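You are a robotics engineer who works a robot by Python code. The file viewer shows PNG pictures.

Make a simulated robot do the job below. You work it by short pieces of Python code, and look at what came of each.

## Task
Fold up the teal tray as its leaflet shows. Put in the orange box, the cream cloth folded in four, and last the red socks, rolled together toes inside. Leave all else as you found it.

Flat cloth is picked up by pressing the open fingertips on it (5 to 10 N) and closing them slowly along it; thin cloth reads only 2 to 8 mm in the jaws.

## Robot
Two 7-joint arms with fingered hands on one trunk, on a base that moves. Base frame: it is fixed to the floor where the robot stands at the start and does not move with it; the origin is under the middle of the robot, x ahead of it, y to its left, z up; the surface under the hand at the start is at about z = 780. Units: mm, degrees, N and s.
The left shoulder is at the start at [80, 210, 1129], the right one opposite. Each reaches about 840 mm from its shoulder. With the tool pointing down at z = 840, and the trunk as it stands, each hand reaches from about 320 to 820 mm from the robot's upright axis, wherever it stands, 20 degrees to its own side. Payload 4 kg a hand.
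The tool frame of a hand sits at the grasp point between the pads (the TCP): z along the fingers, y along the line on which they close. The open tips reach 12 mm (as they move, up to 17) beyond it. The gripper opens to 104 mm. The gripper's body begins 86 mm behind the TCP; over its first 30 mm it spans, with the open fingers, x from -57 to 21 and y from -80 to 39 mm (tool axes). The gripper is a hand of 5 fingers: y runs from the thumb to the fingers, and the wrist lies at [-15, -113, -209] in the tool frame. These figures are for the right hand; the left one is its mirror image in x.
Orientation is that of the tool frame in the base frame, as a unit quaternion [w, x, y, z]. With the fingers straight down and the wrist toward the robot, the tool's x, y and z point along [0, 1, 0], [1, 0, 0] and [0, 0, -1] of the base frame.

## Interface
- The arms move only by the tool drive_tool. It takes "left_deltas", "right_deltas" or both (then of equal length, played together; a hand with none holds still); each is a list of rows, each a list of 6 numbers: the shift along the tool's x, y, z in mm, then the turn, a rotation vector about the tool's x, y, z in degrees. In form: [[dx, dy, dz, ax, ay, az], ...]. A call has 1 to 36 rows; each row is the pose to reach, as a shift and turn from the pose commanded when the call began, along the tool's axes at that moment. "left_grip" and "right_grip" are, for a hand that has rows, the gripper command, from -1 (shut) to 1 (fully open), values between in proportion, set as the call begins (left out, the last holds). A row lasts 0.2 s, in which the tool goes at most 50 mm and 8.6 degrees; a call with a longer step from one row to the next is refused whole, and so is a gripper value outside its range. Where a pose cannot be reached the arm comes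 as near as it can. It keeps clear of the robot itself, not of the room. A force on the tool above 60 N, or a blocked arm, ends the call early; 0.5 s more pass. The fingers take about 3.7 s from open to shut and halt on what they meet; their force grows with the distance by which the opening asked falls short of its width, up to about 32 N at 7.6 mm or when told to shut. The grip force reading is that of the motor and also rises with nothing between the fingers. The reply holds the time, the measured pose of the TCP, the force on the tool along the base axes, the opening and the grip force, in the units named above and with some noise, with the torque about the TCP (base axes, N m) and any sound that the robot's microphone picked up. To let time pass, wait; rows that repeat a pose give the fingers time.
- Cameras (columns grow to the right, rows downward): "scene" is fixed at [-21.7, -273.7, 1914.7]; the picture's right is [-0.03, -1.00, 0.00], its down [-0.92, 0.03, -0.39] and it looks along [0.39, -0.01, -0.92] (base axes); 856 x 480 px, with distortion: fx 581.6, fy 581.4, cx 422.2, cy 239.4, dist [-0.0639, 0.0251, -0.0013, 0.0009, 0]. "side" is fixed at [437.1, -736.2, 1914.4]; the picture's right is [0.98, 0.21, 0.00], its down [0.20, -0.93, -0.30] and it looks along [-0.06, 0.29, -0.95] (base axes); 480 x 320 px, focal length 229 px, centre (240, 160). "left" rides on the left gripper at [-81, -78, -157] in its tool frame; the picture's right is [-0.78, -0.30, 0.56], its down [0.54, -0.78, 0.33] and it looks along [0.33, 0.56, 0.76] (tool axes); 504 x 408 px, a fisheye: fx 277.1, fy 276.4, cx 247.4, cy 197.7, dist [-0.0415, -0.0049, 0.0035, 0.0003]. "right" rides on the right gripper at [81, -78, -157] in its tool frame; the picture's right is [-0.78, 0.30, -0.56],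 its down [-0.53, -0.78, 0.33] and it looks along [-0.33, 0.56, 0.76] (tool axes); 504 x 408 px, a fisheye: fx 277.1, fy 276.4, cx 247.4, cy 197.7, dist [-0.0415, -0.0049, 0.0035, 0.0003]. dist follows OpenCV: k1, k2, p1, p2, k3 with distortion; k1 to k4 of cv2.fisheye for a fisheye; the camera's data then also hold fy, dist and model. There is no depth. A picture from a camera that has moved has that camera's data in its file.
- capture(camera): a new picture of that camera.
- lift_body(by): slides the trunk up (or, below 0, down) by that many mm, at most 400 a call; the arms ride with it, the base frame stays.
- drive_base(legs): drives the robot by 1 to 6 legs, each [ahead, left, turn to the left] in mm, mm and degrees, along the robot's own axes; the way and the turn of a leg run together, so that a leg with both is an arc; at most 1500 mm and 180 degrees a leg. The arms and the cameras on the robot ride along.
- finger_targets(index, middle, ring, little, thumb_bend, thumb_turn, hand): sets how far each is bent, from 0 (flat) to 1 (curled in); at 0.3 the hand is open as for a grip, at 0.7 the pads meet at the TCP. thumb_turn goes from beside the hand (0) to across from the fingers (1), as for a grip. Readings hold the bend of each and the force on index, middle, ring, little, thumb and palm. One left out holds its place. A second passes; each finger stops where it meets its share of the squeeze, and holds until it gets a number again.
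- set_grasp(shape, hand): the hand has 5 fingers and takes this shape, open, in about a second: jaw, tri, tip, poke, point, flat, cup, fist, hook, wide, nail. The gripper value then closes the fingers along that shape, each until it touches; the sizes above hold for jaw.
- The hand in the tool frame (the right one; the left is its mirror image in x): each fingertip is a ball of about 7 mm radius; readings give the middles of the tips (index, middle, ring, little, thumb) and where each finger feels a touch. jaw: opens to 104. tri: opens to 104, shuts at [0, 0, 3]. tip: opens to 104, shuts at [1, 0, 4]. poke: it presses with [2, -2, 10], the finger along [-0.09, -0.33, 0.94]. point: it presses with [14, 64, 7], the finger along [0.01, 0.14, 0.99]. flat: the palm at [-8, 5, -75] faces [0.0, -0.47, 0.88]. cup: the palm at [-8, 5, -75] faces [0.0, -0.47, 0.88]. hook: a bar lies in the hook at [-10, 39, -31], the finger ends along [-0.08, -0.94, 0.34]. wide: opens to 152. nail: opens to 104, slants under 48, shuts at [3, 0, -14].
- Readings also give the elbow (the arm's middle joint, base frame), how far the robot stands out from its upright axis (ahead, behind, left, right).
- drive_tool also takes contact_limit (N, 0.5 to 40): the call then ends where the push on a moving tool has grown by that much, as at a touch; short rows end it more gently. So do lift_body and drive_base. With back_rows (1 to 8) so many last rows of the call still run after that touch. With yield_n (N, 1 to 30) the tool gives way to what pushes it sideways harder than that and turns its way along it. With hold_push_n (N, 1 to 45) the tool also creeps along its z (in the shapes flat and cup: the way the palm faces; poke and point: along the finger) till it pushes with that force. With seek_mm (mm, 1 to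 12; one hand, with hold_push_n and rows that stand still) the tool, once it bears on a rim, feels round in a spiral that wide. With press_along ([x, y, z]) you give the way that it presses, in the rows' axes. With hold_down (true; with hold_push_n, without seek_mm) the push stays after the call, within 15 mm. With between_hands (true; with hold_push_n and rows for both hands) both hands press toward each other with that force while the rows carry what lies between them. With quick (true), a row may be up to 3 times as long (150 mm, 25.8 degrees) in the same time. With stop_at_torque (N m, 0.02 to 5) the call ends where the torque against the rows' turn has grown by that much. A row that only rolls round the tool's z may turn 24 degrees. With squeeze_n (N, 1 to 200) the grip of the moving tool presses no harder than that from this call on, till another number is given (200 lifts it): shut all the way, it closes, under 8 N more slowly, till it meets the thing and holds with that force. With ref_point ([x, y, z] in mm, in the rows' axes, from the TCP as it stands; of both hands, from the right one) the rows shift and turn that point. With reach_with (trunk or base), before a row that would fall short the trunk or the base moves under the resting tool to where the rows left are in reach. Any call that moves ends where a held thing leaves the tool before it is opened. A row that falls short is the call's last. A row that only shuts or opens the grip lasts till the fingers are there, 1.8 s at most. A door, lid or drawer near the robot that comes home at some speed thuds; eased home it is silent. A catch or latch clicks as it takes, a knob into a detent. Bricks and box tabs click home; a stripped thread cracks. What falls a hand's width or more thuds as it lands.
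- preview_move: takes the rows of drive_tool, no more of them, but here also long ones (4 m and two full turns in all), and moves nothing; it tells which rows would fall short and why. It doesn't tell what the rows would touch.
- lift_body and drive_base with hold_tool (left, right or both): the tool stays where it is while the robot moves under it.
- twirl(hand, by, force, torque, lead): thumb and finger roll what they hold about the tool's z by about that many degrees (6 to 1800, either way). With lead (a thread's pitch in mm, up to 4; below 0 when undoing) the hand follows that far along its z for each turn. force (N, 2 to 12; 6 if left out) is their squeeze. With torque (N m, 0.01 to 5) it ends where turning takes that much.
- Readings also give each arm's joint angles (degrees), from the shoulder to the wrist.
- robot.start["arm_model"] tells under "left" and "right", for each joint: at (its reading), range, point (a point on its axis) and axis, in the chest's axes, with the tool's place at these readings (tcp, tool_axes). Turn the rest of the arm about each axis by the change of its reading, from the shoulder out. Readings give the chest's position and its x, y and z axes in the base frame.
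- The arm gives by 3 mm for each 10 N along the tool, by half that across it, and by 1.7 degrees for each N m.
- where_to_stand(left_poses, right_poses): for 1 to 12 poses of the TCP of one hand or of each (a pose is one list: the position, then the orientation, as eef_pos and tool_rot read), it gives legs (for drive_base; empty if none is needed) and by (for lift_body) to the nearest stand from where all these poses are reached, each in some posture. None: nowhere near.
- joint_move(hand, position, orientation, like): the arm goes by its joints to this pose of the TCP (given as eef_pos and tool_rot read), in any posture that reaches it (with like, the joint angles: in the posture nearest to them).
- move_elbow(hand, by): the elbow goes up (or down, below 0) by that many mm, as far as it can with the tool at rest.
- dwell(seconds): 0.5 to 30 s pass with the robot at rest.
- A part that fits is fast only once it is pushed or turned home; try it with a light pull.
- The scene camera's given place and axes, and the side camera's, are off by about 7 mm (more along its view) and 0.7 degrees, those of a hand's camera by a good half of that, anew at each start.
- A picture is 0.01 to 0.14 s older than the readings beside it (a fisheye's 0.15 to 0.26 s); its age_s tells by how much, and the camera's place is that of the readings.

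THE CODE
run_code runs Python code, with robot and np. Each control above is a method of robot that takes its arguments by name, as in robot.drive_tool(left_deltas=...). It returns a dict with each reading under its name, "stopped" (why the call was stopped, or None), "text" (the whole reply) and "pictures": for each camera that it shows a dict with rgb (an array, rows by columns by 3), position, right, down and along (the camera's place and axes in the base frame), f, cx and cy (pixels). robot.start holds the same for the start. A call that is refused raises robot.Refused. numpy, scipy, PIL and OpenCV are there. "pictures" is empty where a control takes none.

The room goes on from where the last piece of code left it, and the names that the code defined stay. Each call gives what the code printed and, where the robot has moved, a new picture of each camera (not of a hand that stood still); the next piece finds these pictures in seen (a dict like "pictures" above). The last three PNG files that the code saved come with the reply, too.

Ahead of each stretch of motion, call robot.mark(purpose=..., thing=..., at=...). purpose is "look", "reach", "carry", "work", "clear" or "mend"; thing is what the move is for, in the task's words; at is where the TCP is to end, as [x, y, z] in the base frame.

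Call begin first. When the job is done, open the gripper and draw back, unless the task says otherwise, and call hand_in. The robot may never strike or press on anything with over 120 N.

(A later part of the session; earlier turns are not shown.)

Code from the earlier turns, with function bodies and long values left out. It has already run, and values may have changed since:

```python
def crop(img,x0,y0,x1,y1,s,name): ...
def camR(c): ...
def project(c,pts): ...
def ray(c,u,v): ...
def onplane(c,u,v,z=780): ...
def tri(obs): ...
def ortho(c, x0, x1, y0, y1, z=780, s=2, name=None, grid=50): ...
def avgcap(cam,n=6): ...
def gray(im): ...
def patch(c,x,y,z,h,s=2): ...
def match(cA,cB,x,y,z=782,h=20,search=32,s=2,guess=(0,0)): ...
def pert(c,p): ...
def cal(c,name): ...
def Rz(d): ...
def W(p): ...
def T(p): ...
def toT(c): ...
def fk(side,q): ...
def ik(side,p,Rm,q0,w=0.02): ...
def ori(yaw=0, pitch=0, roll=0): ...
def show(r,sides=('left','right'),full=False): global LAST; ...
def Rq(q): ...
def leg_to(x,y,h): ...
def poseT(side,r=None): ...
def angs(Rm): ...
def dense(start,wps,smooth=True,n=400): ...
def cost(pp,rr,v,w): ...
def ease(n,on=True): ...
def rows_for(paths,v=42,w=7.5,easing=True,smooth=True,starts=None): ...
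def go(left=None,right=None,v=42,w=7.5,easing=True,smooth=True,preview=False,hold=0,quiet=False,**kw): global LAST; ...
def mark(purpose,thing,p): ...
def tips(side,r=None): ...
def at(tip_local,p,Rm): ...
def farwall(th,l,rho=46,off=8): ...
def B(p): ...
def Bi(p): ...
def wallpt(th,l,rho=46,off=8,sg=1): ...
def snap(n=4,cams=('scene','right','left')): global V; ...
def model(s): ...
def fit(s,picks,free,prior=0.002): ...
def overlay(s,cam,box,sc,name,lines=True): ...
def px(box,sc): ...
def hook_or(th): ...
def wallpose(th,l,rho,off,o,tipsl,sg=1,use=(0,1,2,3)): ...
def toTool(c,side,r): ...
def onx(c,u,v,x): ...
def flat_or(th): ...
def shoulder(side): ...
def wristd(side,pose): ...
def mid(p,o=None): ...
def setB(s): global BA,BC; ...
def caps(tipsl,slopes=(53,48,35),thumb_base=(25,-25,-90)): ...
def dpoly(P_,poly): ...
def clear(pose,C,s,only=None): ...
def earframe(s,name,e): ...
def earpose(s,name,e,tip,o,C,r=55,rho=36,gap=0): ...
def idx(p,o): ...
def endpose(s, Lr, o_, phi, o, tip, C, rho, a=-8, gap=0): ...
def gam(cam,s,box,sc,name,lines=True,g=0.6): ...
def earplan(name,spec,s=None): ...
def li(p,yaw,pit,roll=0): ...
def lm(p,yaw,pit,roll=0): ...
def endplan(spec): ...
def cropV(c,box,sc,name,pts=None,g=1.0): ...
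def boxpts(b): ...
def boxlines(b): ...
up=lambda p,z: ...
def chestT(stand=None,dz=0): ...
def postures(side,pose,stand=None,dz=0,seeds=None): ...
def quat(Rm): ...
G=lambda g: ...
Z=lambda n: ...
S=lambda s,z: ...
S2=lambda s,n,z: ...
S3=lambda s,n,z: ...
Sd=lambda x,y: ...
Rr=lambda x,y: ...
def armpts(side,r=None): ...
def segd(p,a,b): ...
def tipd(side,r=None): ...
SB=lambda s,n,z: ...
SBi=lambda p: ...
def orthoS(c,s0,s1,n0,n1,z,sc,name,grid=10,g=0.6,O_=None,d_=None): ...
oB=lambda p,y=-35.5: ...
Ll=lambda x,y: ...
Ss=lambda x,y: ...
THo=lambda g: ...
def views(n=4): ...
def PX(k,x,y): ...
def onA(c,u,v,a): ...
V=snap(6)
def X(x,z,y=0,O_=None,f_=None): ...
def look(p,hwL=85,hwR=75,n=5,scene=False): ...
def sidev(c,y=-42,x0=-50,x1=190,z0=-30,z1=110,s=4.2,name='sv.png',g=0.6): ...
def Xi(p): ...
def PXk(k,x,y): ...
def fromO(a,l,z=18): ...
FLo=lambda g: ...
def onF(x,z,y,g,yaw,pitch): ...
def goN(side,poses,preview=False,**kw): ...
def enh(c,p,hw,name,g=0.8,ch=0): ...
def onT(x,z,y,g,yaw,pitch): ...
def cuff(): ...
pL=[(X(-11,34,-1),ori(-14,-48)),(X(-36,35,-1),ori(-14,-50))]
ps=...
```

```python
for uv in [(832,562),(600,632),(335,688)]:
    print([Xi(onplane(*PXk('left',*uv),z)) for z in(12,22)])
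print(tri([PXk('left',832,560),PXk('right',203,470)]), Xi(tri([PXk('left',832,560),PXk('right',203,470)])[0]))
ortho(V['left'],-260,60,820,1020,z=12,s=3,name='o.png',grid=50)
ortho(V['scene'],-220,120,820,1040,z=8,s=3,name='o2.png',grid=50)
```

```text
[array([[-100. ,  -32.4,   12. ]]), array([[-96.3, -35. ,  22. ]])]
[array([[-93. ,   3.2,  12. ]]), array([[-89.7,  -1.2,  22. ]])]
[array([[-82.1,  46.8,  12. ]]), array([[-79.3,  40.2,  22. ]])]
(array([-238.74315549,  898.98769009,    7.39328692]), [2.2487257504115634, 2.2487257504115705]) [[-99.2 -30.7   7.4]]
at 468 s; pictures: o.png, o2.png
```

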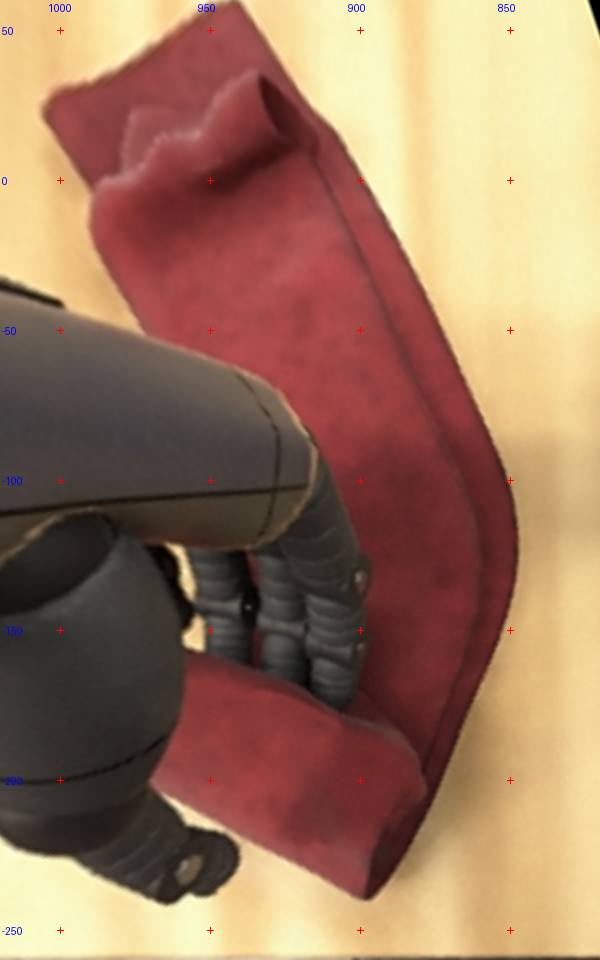

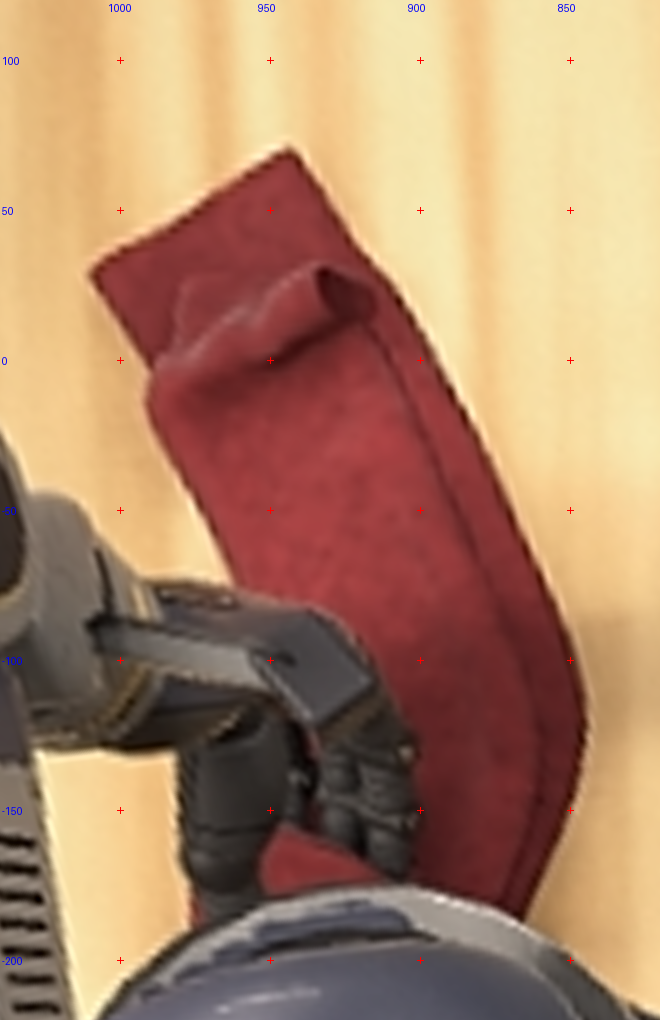

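```python
O=np.array([-222.,932.]); fd=-25.
print(Xi(tips('left')))
mark('reach','roll of the red socks',X(30,20,3))
pL=[onF(62,21,6,60,-19,-22),onF(67,18,6,61,-23,-8),onF(67,17,6,61,-24,-1)]
r=go(left=pL,v=14,w=6,left_grip=G(62))
print(Xi(tips('left')),tipd('left'))
look(X(30,20),n=8,hwR=60); sidev(V['right'],x0=-50,x1=190,y=-30)
```

```text
[[57.6 -3.  18.6]
 [54.  13.6 19.6]
 [54.3 31.5 22.3]
 [60.  46.3 30.8]
 [ 9.8 -7.2 56.7]]
t 470.3 stopped: None
left T [-194.9  920.6   22. ] F [ 0.  -0.3  2.5] gap 62.8 gf 0.0 ff [0.1, 0.0, 0.0, 0.0, 0.1, 0.0] q [-108.   -3.   60.  110.   -0.  -73.    5.]
left joints allow a turn about the tool's z of: [80.0, -200.0]
[[67.  -3.8 17.1]
 [67.  12.5 16.9]
 [68.2 30.6 20.7]
 [69.6 43.5 33. ]
 [-9.3  0.5 20.1]] [76.4 77.3 83.1]
at 470 s; pictures: scene, left, side, l.png, r.png, sv.png
```

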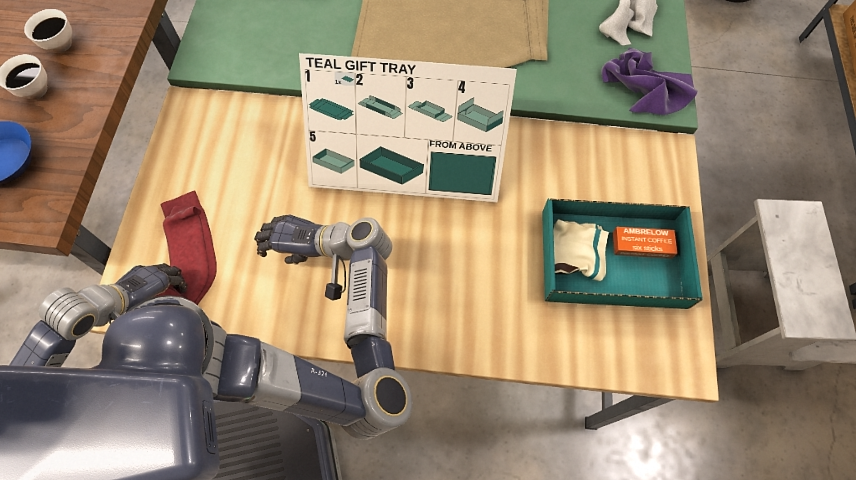

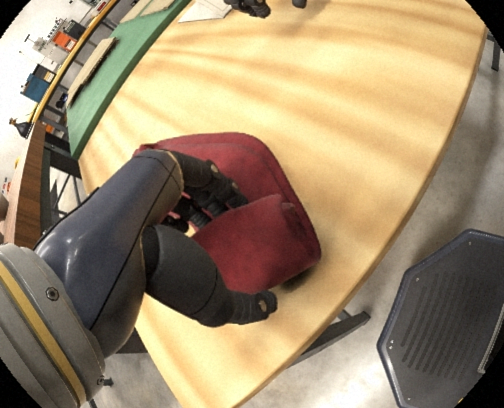

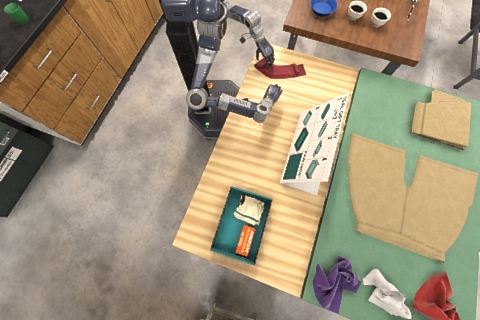

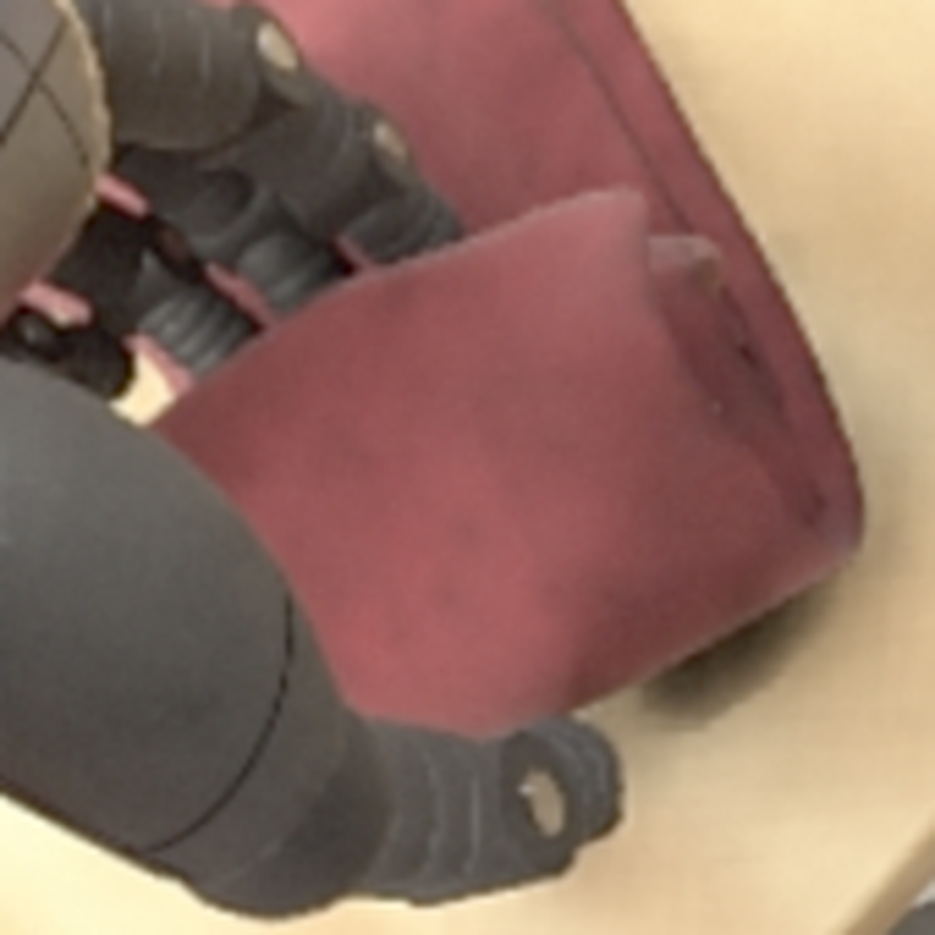

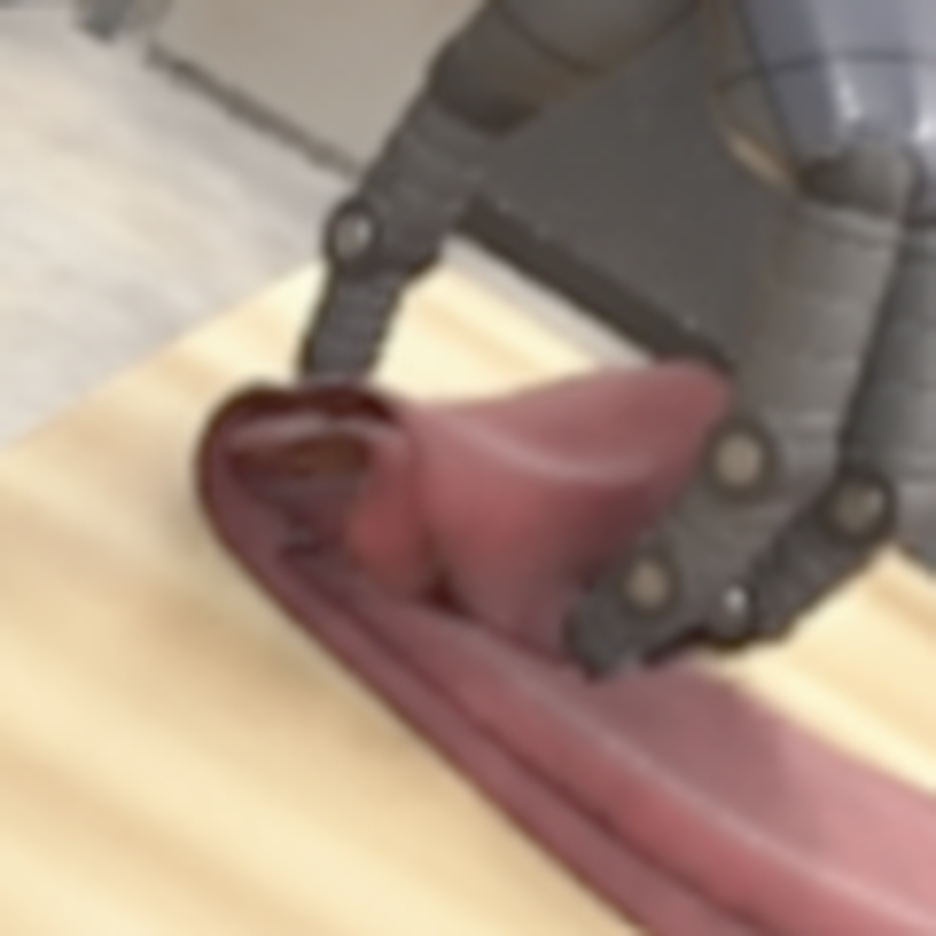

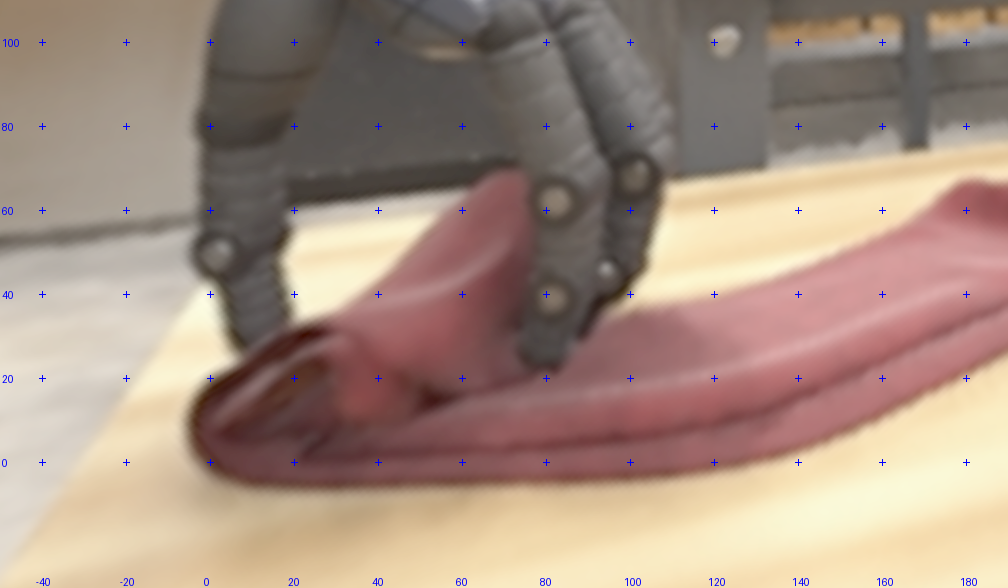

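```python
mark('work','roll of the red socks',X(38,26,3))
gs=[56,50,45,39,34,28,23,17,12,8,8,8]
xs=[63,59,56,53,51,50,49,48,48,48,48,48]
pt=[0,0,-1,-3,-6,-10,-14,-18,-21,-23,-23,-23]
zs=[17,17,17,17,17,17,17.5,18,18.5,19,19,19]
ps=[onF(x,z,6,g,-24,p) for g,x,z,p in zip(gs,xs,zs,pt)]
r=goN('left',ps,left_grip=-1,squeeze_n=12)
print(Xi(tips('left')),tipd('left'))
look(X(35,25),n=8,hwR=60); sidev(V['right'],x0=-50,x1=190,y=-30); print(cuff())
```

```text
t 473.2 stopped: None
left T [-186.3  917.6   26.7] F [-1.6 -2.   4.1] gap 0.0 gf 12.1 ff [0.0, 0.0, 0.0, 0.0, 0.1, 0.1] q [-81.  25.  47.  94. -16. -97. -13.]
left joints allow a turn about the tool's z of: [60.0, -130.0]
[[41.5 -5.  20.6]
 [40.4 13.6 21.5]
 [38.4 30.3 27.2]
 [43.9 44.1 36.4]
 [23.8  1.2 28.5]] [20.4 21.9 32.6]
71.0
at 473 s; pictures: scene, left, side, l.png, r.png, sv.png
```

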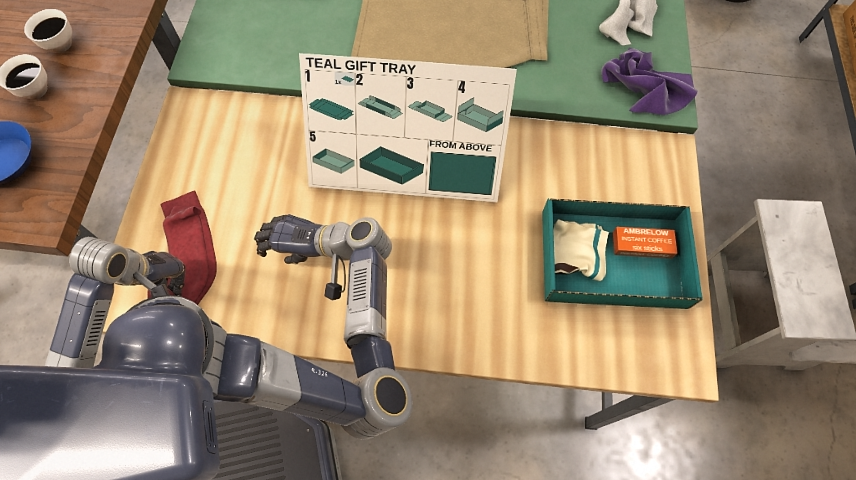

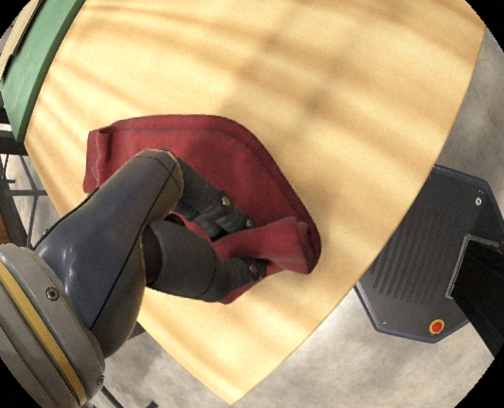

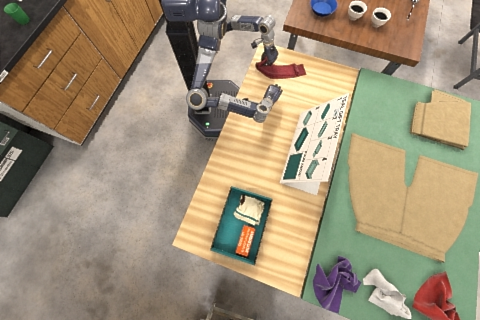

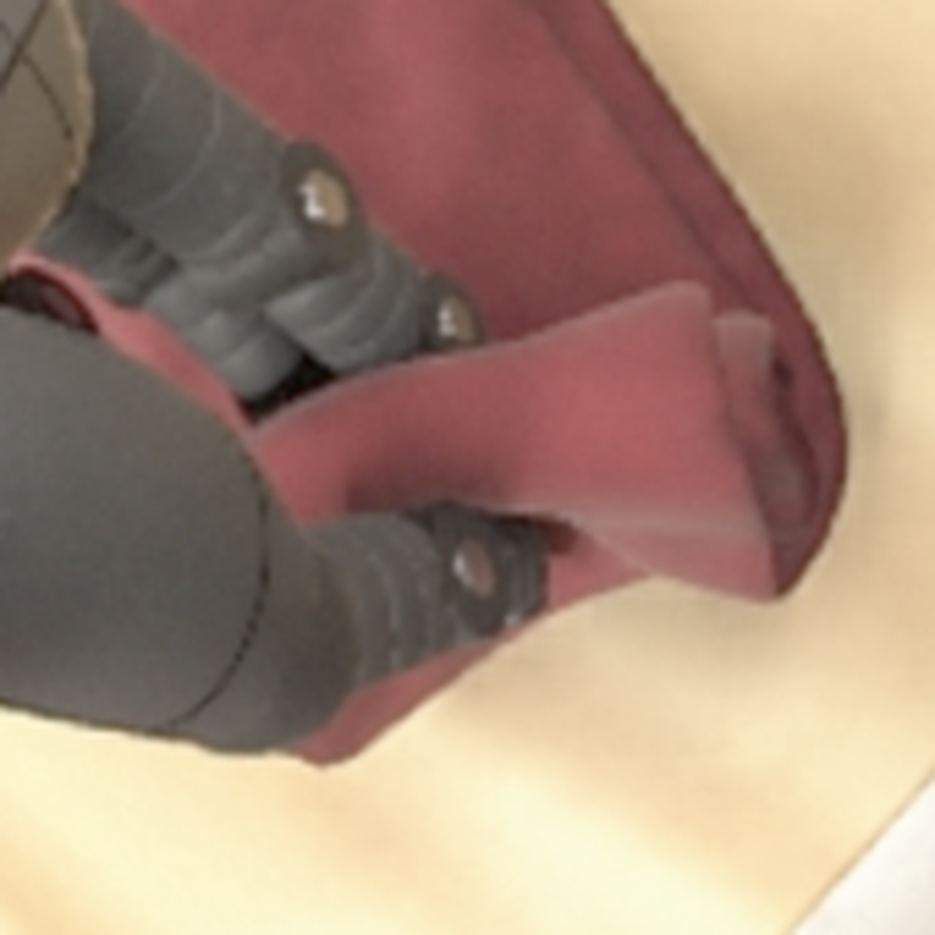

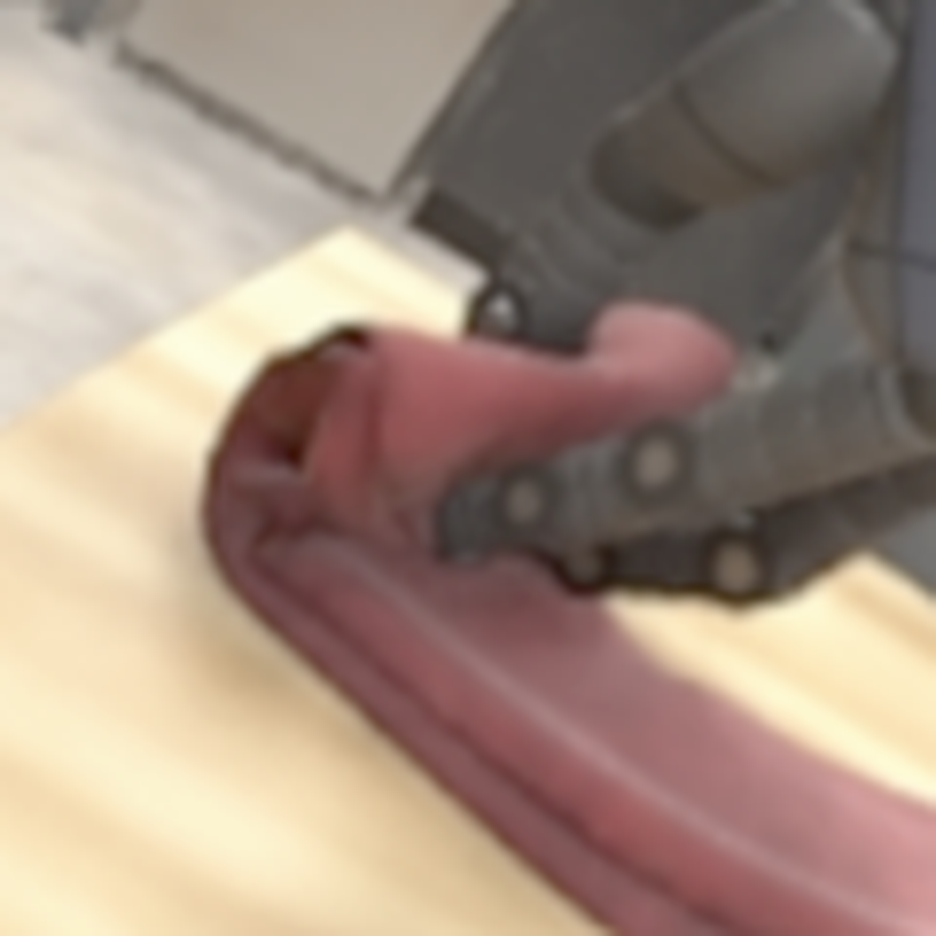

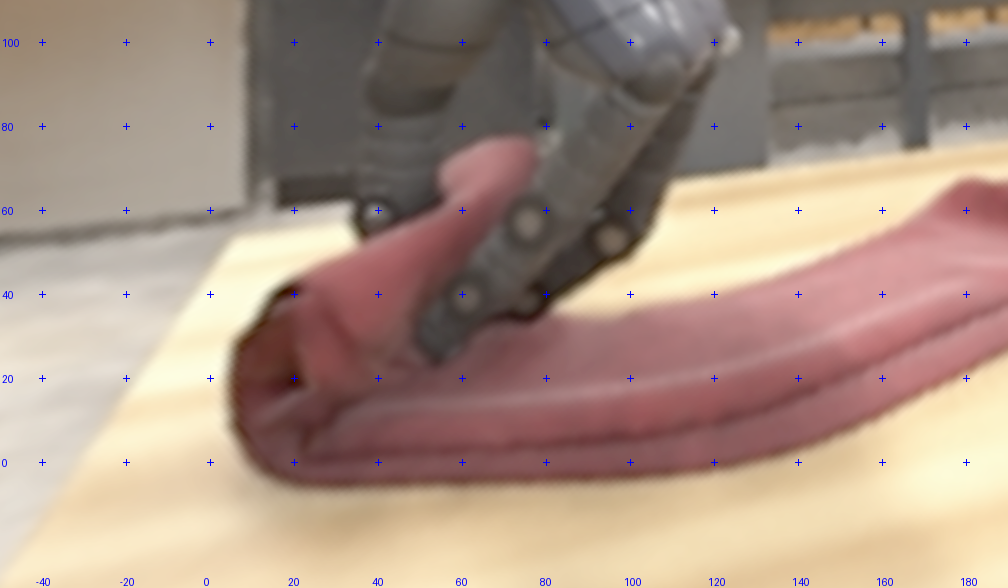

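```python
pL=[(X(41,36,3),ori(-22,-40)),(X(50,36,3),ori(-19,-55)),(X(57,34,3),ori(-17,-58))]
r=go(left=pL,preview=True)
if 'every row' in r['text']:
    mark('work','roll of the red socks',pL[-1][0])
    r=go(left=pL,v=10,w=6)
    print(Xi(tips('left')),tipd('left'))
    look(X(50,25),n=8,hwR=60); sidev(V['right'],x0=-50,x1=190,y=-30)
```

```text
6 rows; every row is in reach
left fingertips at the last pose, as now bent (base frame): [[363.0, 205.0, 803.0], [372.0, 222.0, 805.0], [380.0, 237.0, 810.0], [396.0, 245.0, 816.0], [359.0, 215.0, 819.0]]
t 475.3 stopped: None
left T [-169.4  909.9   30.5] F [-3.4 -2.2  5.1] gap 0.0 gf 11.6 ff [0.0, 0.1, 0.0, 0.0, 0.0, 0.0] q [ -60.   51.   42.   48.  -34. -111.   -7.]
left joints allow a turn about the tool's z of: [60.0, -60.0]
[[56.2 -5.3 24.1]
 [54.2 13.5 25. ]
 [53.7 30.2 30.7]
 [62.2 44.8 36.4]
 [46.2  0.  40.4]] [19.9 21.9 32.6]
at 476 s; pictures: scene, left, side, l.png, r.png, sv.png
```

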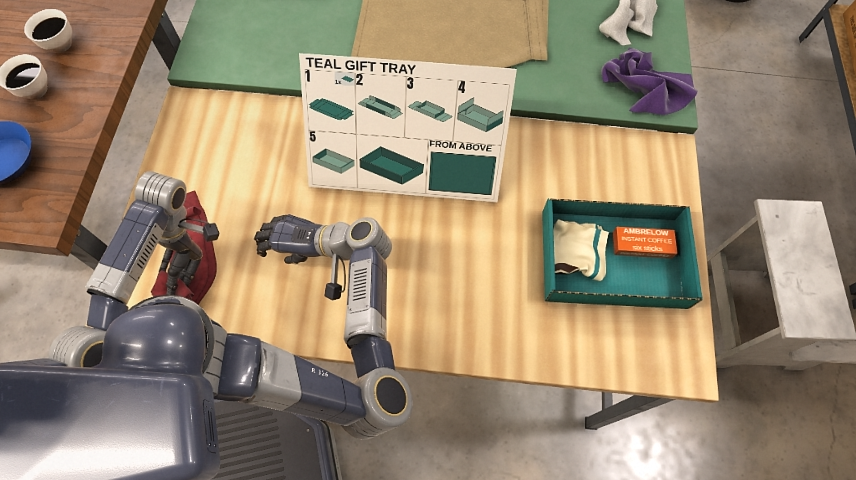

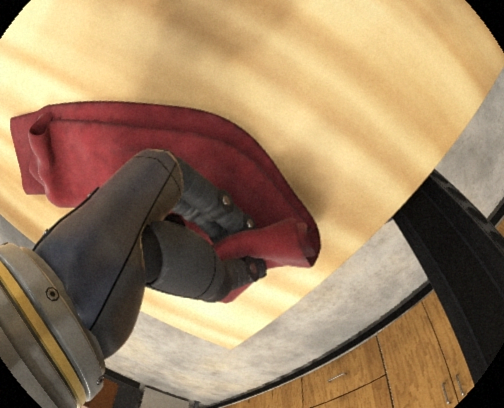

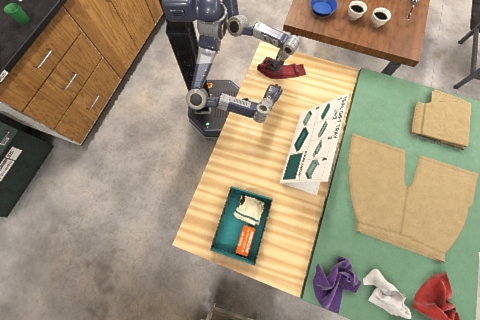

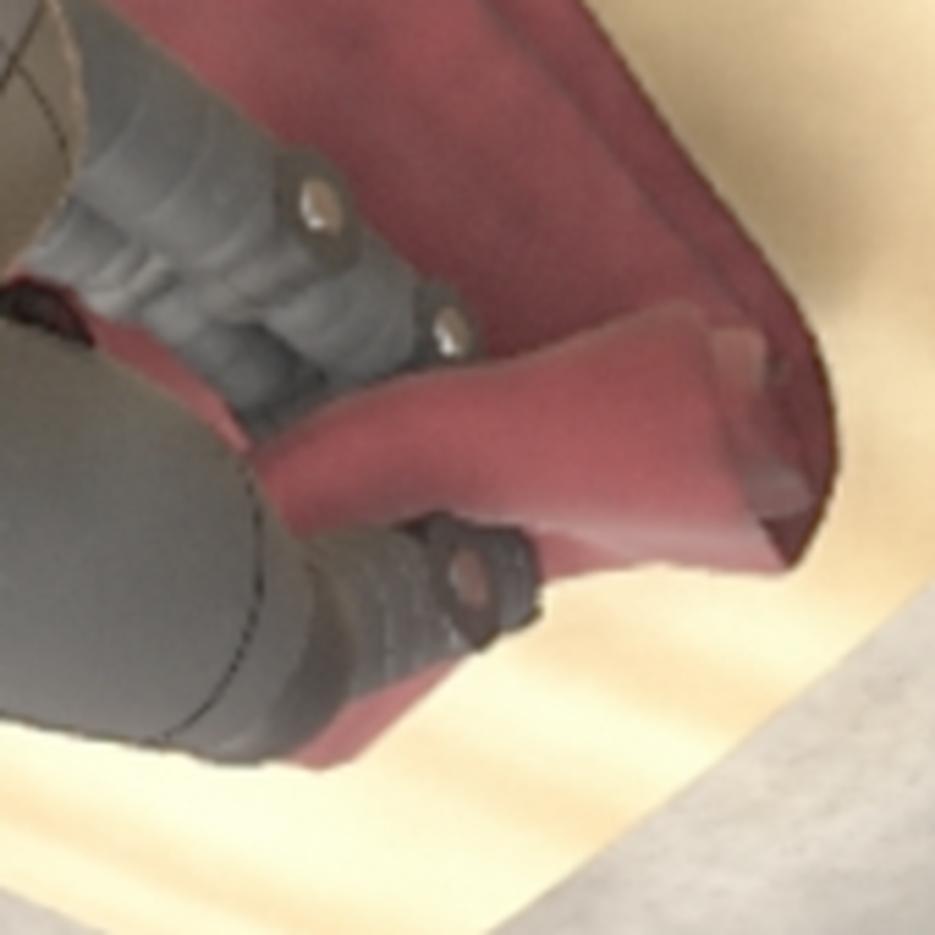

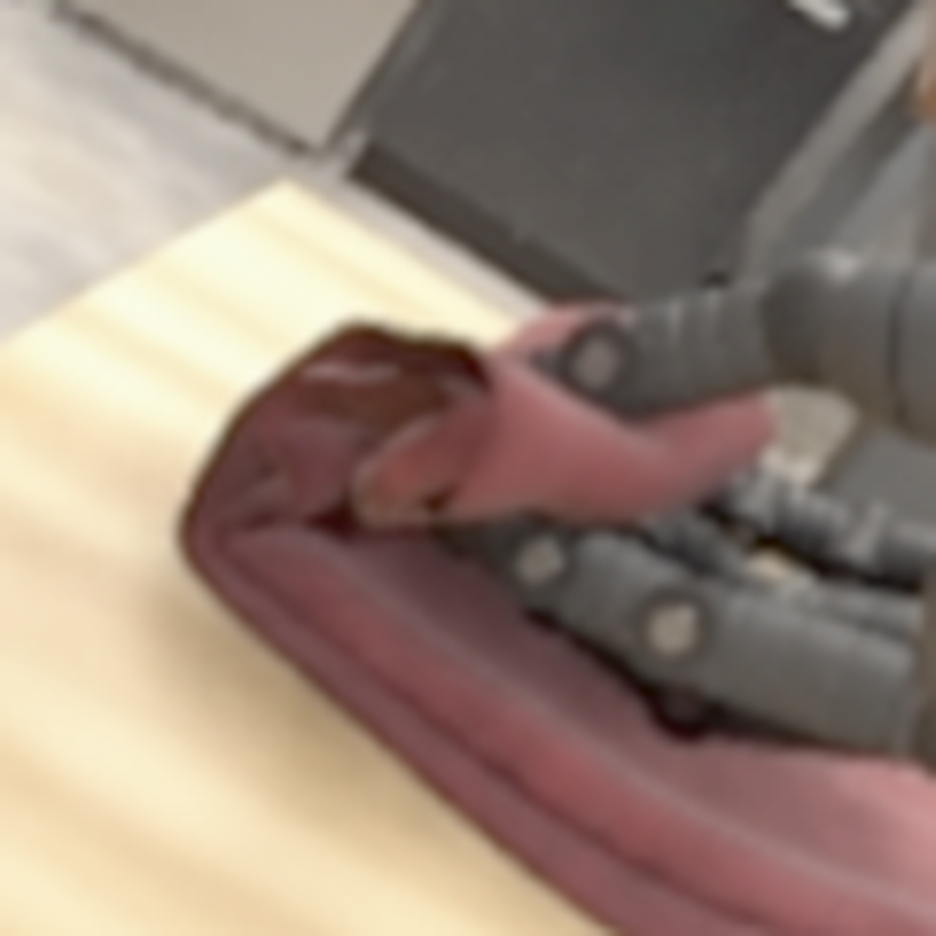

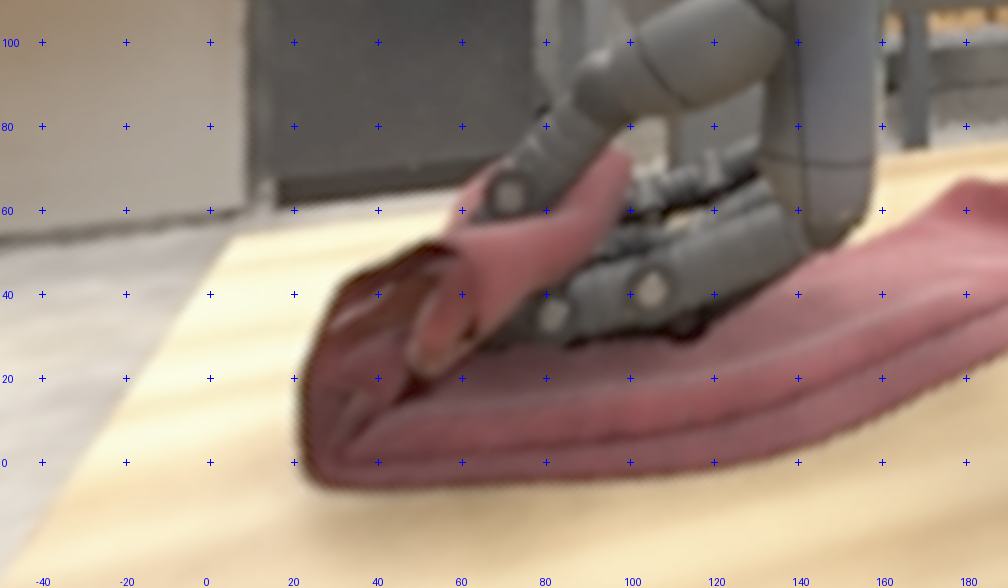

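```python
mark('clear','roll of the red socks',X(88,38,6))
r=go(left=[(X(66,37,4),ori(-16,-57)),(X(76,40,5),ori(-15,-53)),(X(90,41,6),ori(-14,-47))],v=5,left_grip=G(22))
print(Xi(tips('left')),tipd('left'))
look(X(60,25),n=8,hwR=60); sidev(V['right'],x0=-50,x1=190,y=-36)
```

```text
t 478.0 stopped: None
left T [-138.1  898.4   36.8] F [-0.4 -2.   3.7] gap 23.2 gf 0.1 ff [0.0, 0.0, 0.0, 0.1, 0.0, 0.0] q [ -62.   51.   44.   54.  -34. -105.   -6.]
left joints allow a turn about the tool's z of: [70.0, -70.0]
[[100.2   1.   21. ]
 [ 97.2  18.2  20.9]
 [ 97.   34.8  23.4]
 [103.4  50.8  30.2]
 [ 75.3   1.8  49. ]] [37.4 39.2 47. ]
at 478 s; pictures: scene, left, side, l.png, r.png, sv.png
```

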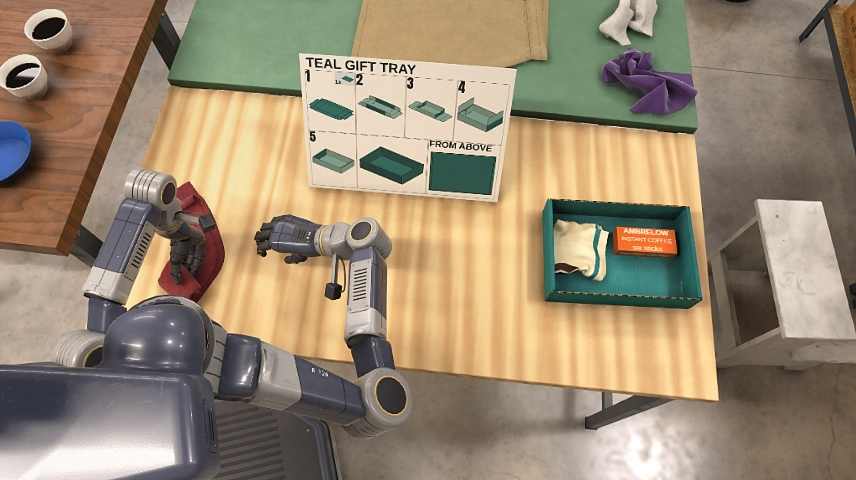

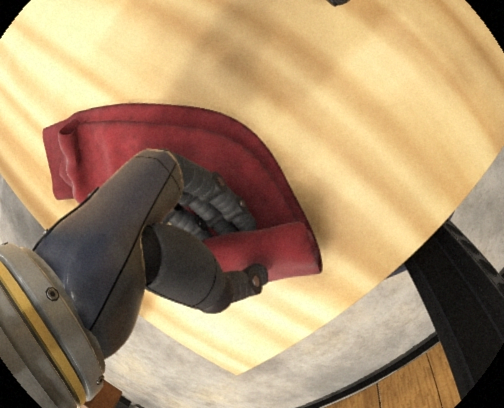

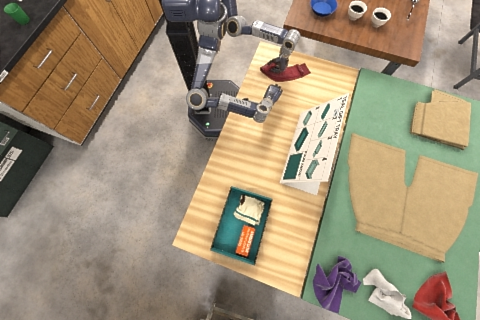

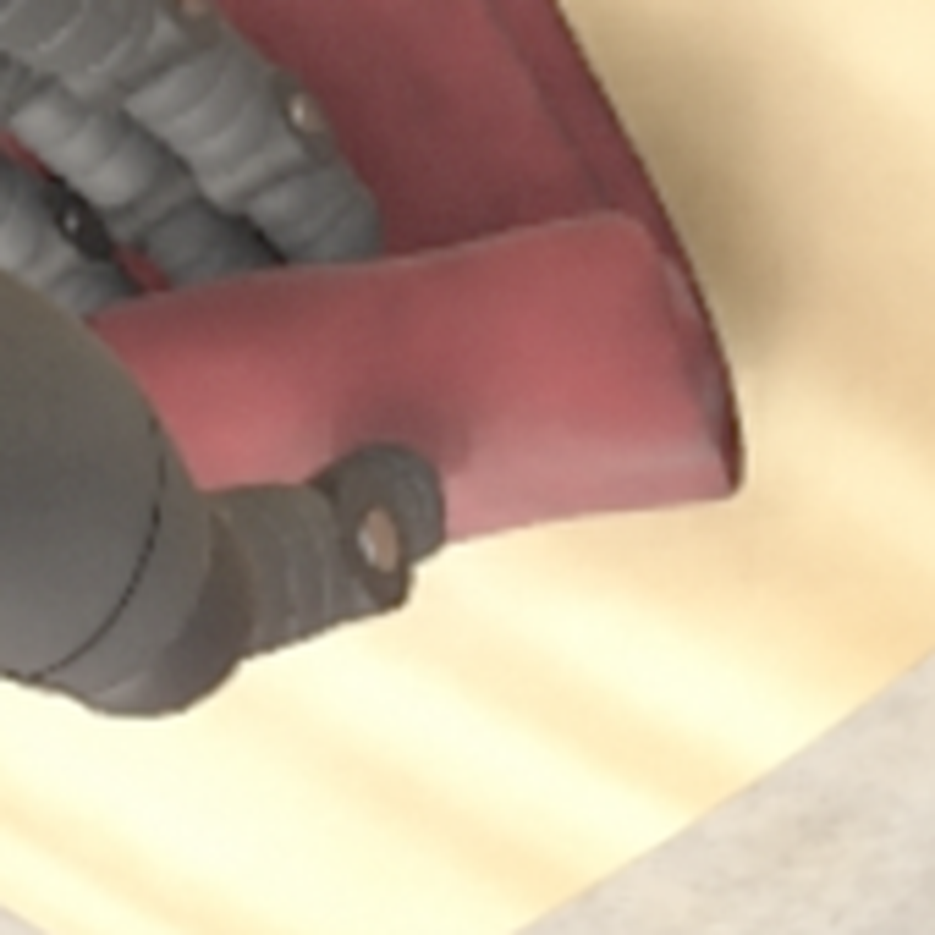

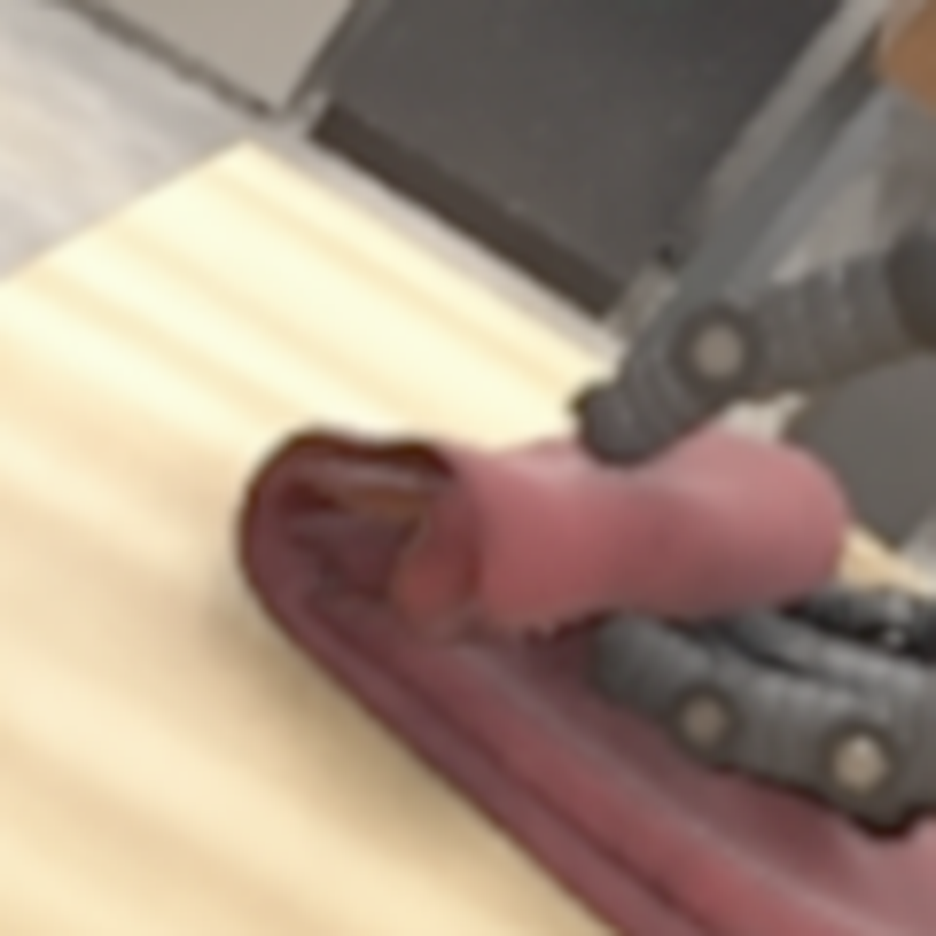

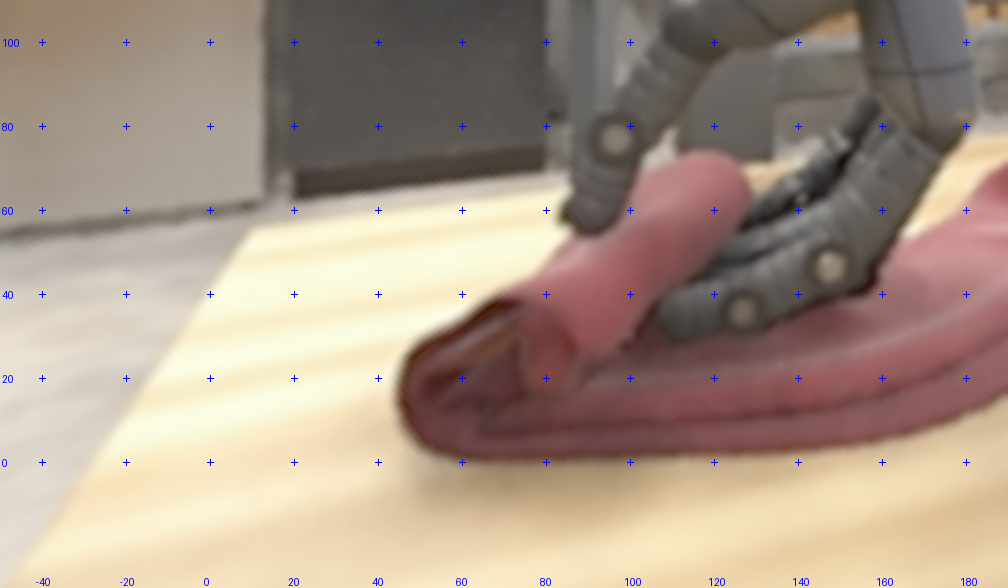

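```python
ortho(V['left'],-230,100,800,1020,z=15,s=3,name='o.png',grid=50)
ortho(V['scene'],-230,120,800,1040,z=10,s=3,name='o2.png',grid=50)
print(np.round(tips('left')))
```

```text
[[-131.  891.   21.]
 [-126.  907.   21.]
 [-119.  923.   23.]
 [-107.  934.   30.]
 [-153.  902.   49.]]
at 478 s; pictures: o.png, o2.png
```

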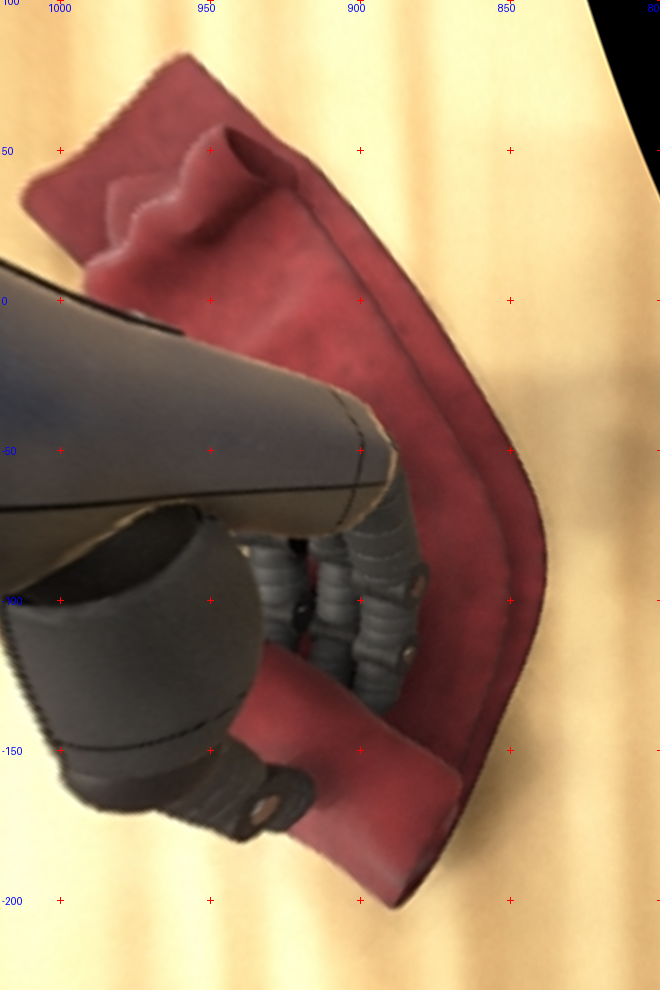

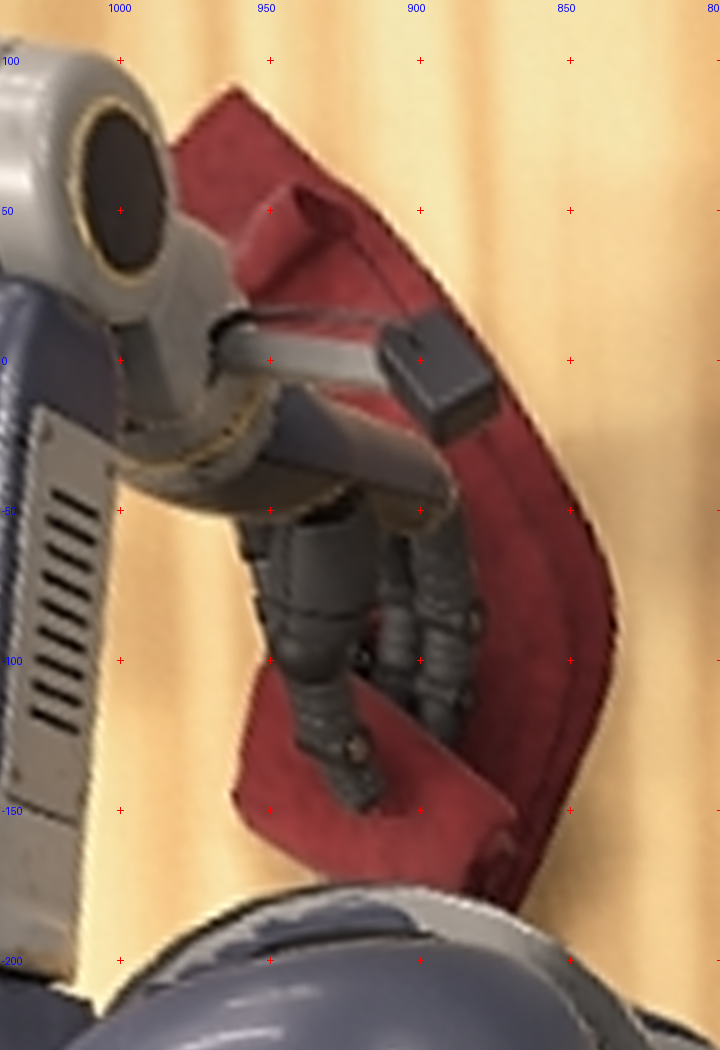

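```python
O=np.array([-157.,911.]); fd=-34.
print(Xi(tips('left')))
pL=[onF(40,25,2,36,-19,-42),onF(41,25,-8,52,-27,-24),onF(36,21,-11,54,-31,-4),onF(35,20,-11,54,-31,6)]
r=go(left=pL,preview=True)
if 'every row' in r['text']:
    mark('reach','roll of the red socks',pL[-1][0])
    r=go(left=pL,v=14,w=6.5,left_grip=G(55))
    print(Xi(tips('left')),tipd('left'))
    look(X(0,20),n=8,hwR=60); sidev(V['right'],x0=-90,x1=150,y=-40)
```

```text
[[33.1 -2.3 21. ]
 [27.5 14.3 20.9]
 [24.7 30.6 23.4]
 [28.6 47.4 30.2]
 [ 8.4 -5.3 49. ]]
10 rows; every row is in reach
left fingertips at the last pose, as now bent (base frame): [[381.0, 183.0, 798.0], [392.0, 195.0, 798.0], [402.0, 209.0, 802.0], [412.0, 221.0, 814.0], [356.0, 211.0, 795.0]]
t 480.6 stopped: None
left T [-165.9  897.2   20. ] F [-1.1  0.9  3.7] gap 52.8 gf 0.1 ff [0.0, 0.0, 0.0, 0.1, 0.0, 0.0] q [-92.  -0.  47. 105.   5. -63.  -7.]
left joints allow a turn about the tool's z of: [100.0, -200.0]
[[ 34.8 -20.8  19. ]
 [ 34.9  -3.3  19.1]
 [ 33.4  12.9  23.2]
 [ 32.3  27.8  35.4]
 [-34.3 -18.4  14.4]] [69.3 71.  75.1]
at 481 s; pictures: scene, left, side, l.png, r.png, sv.png
```

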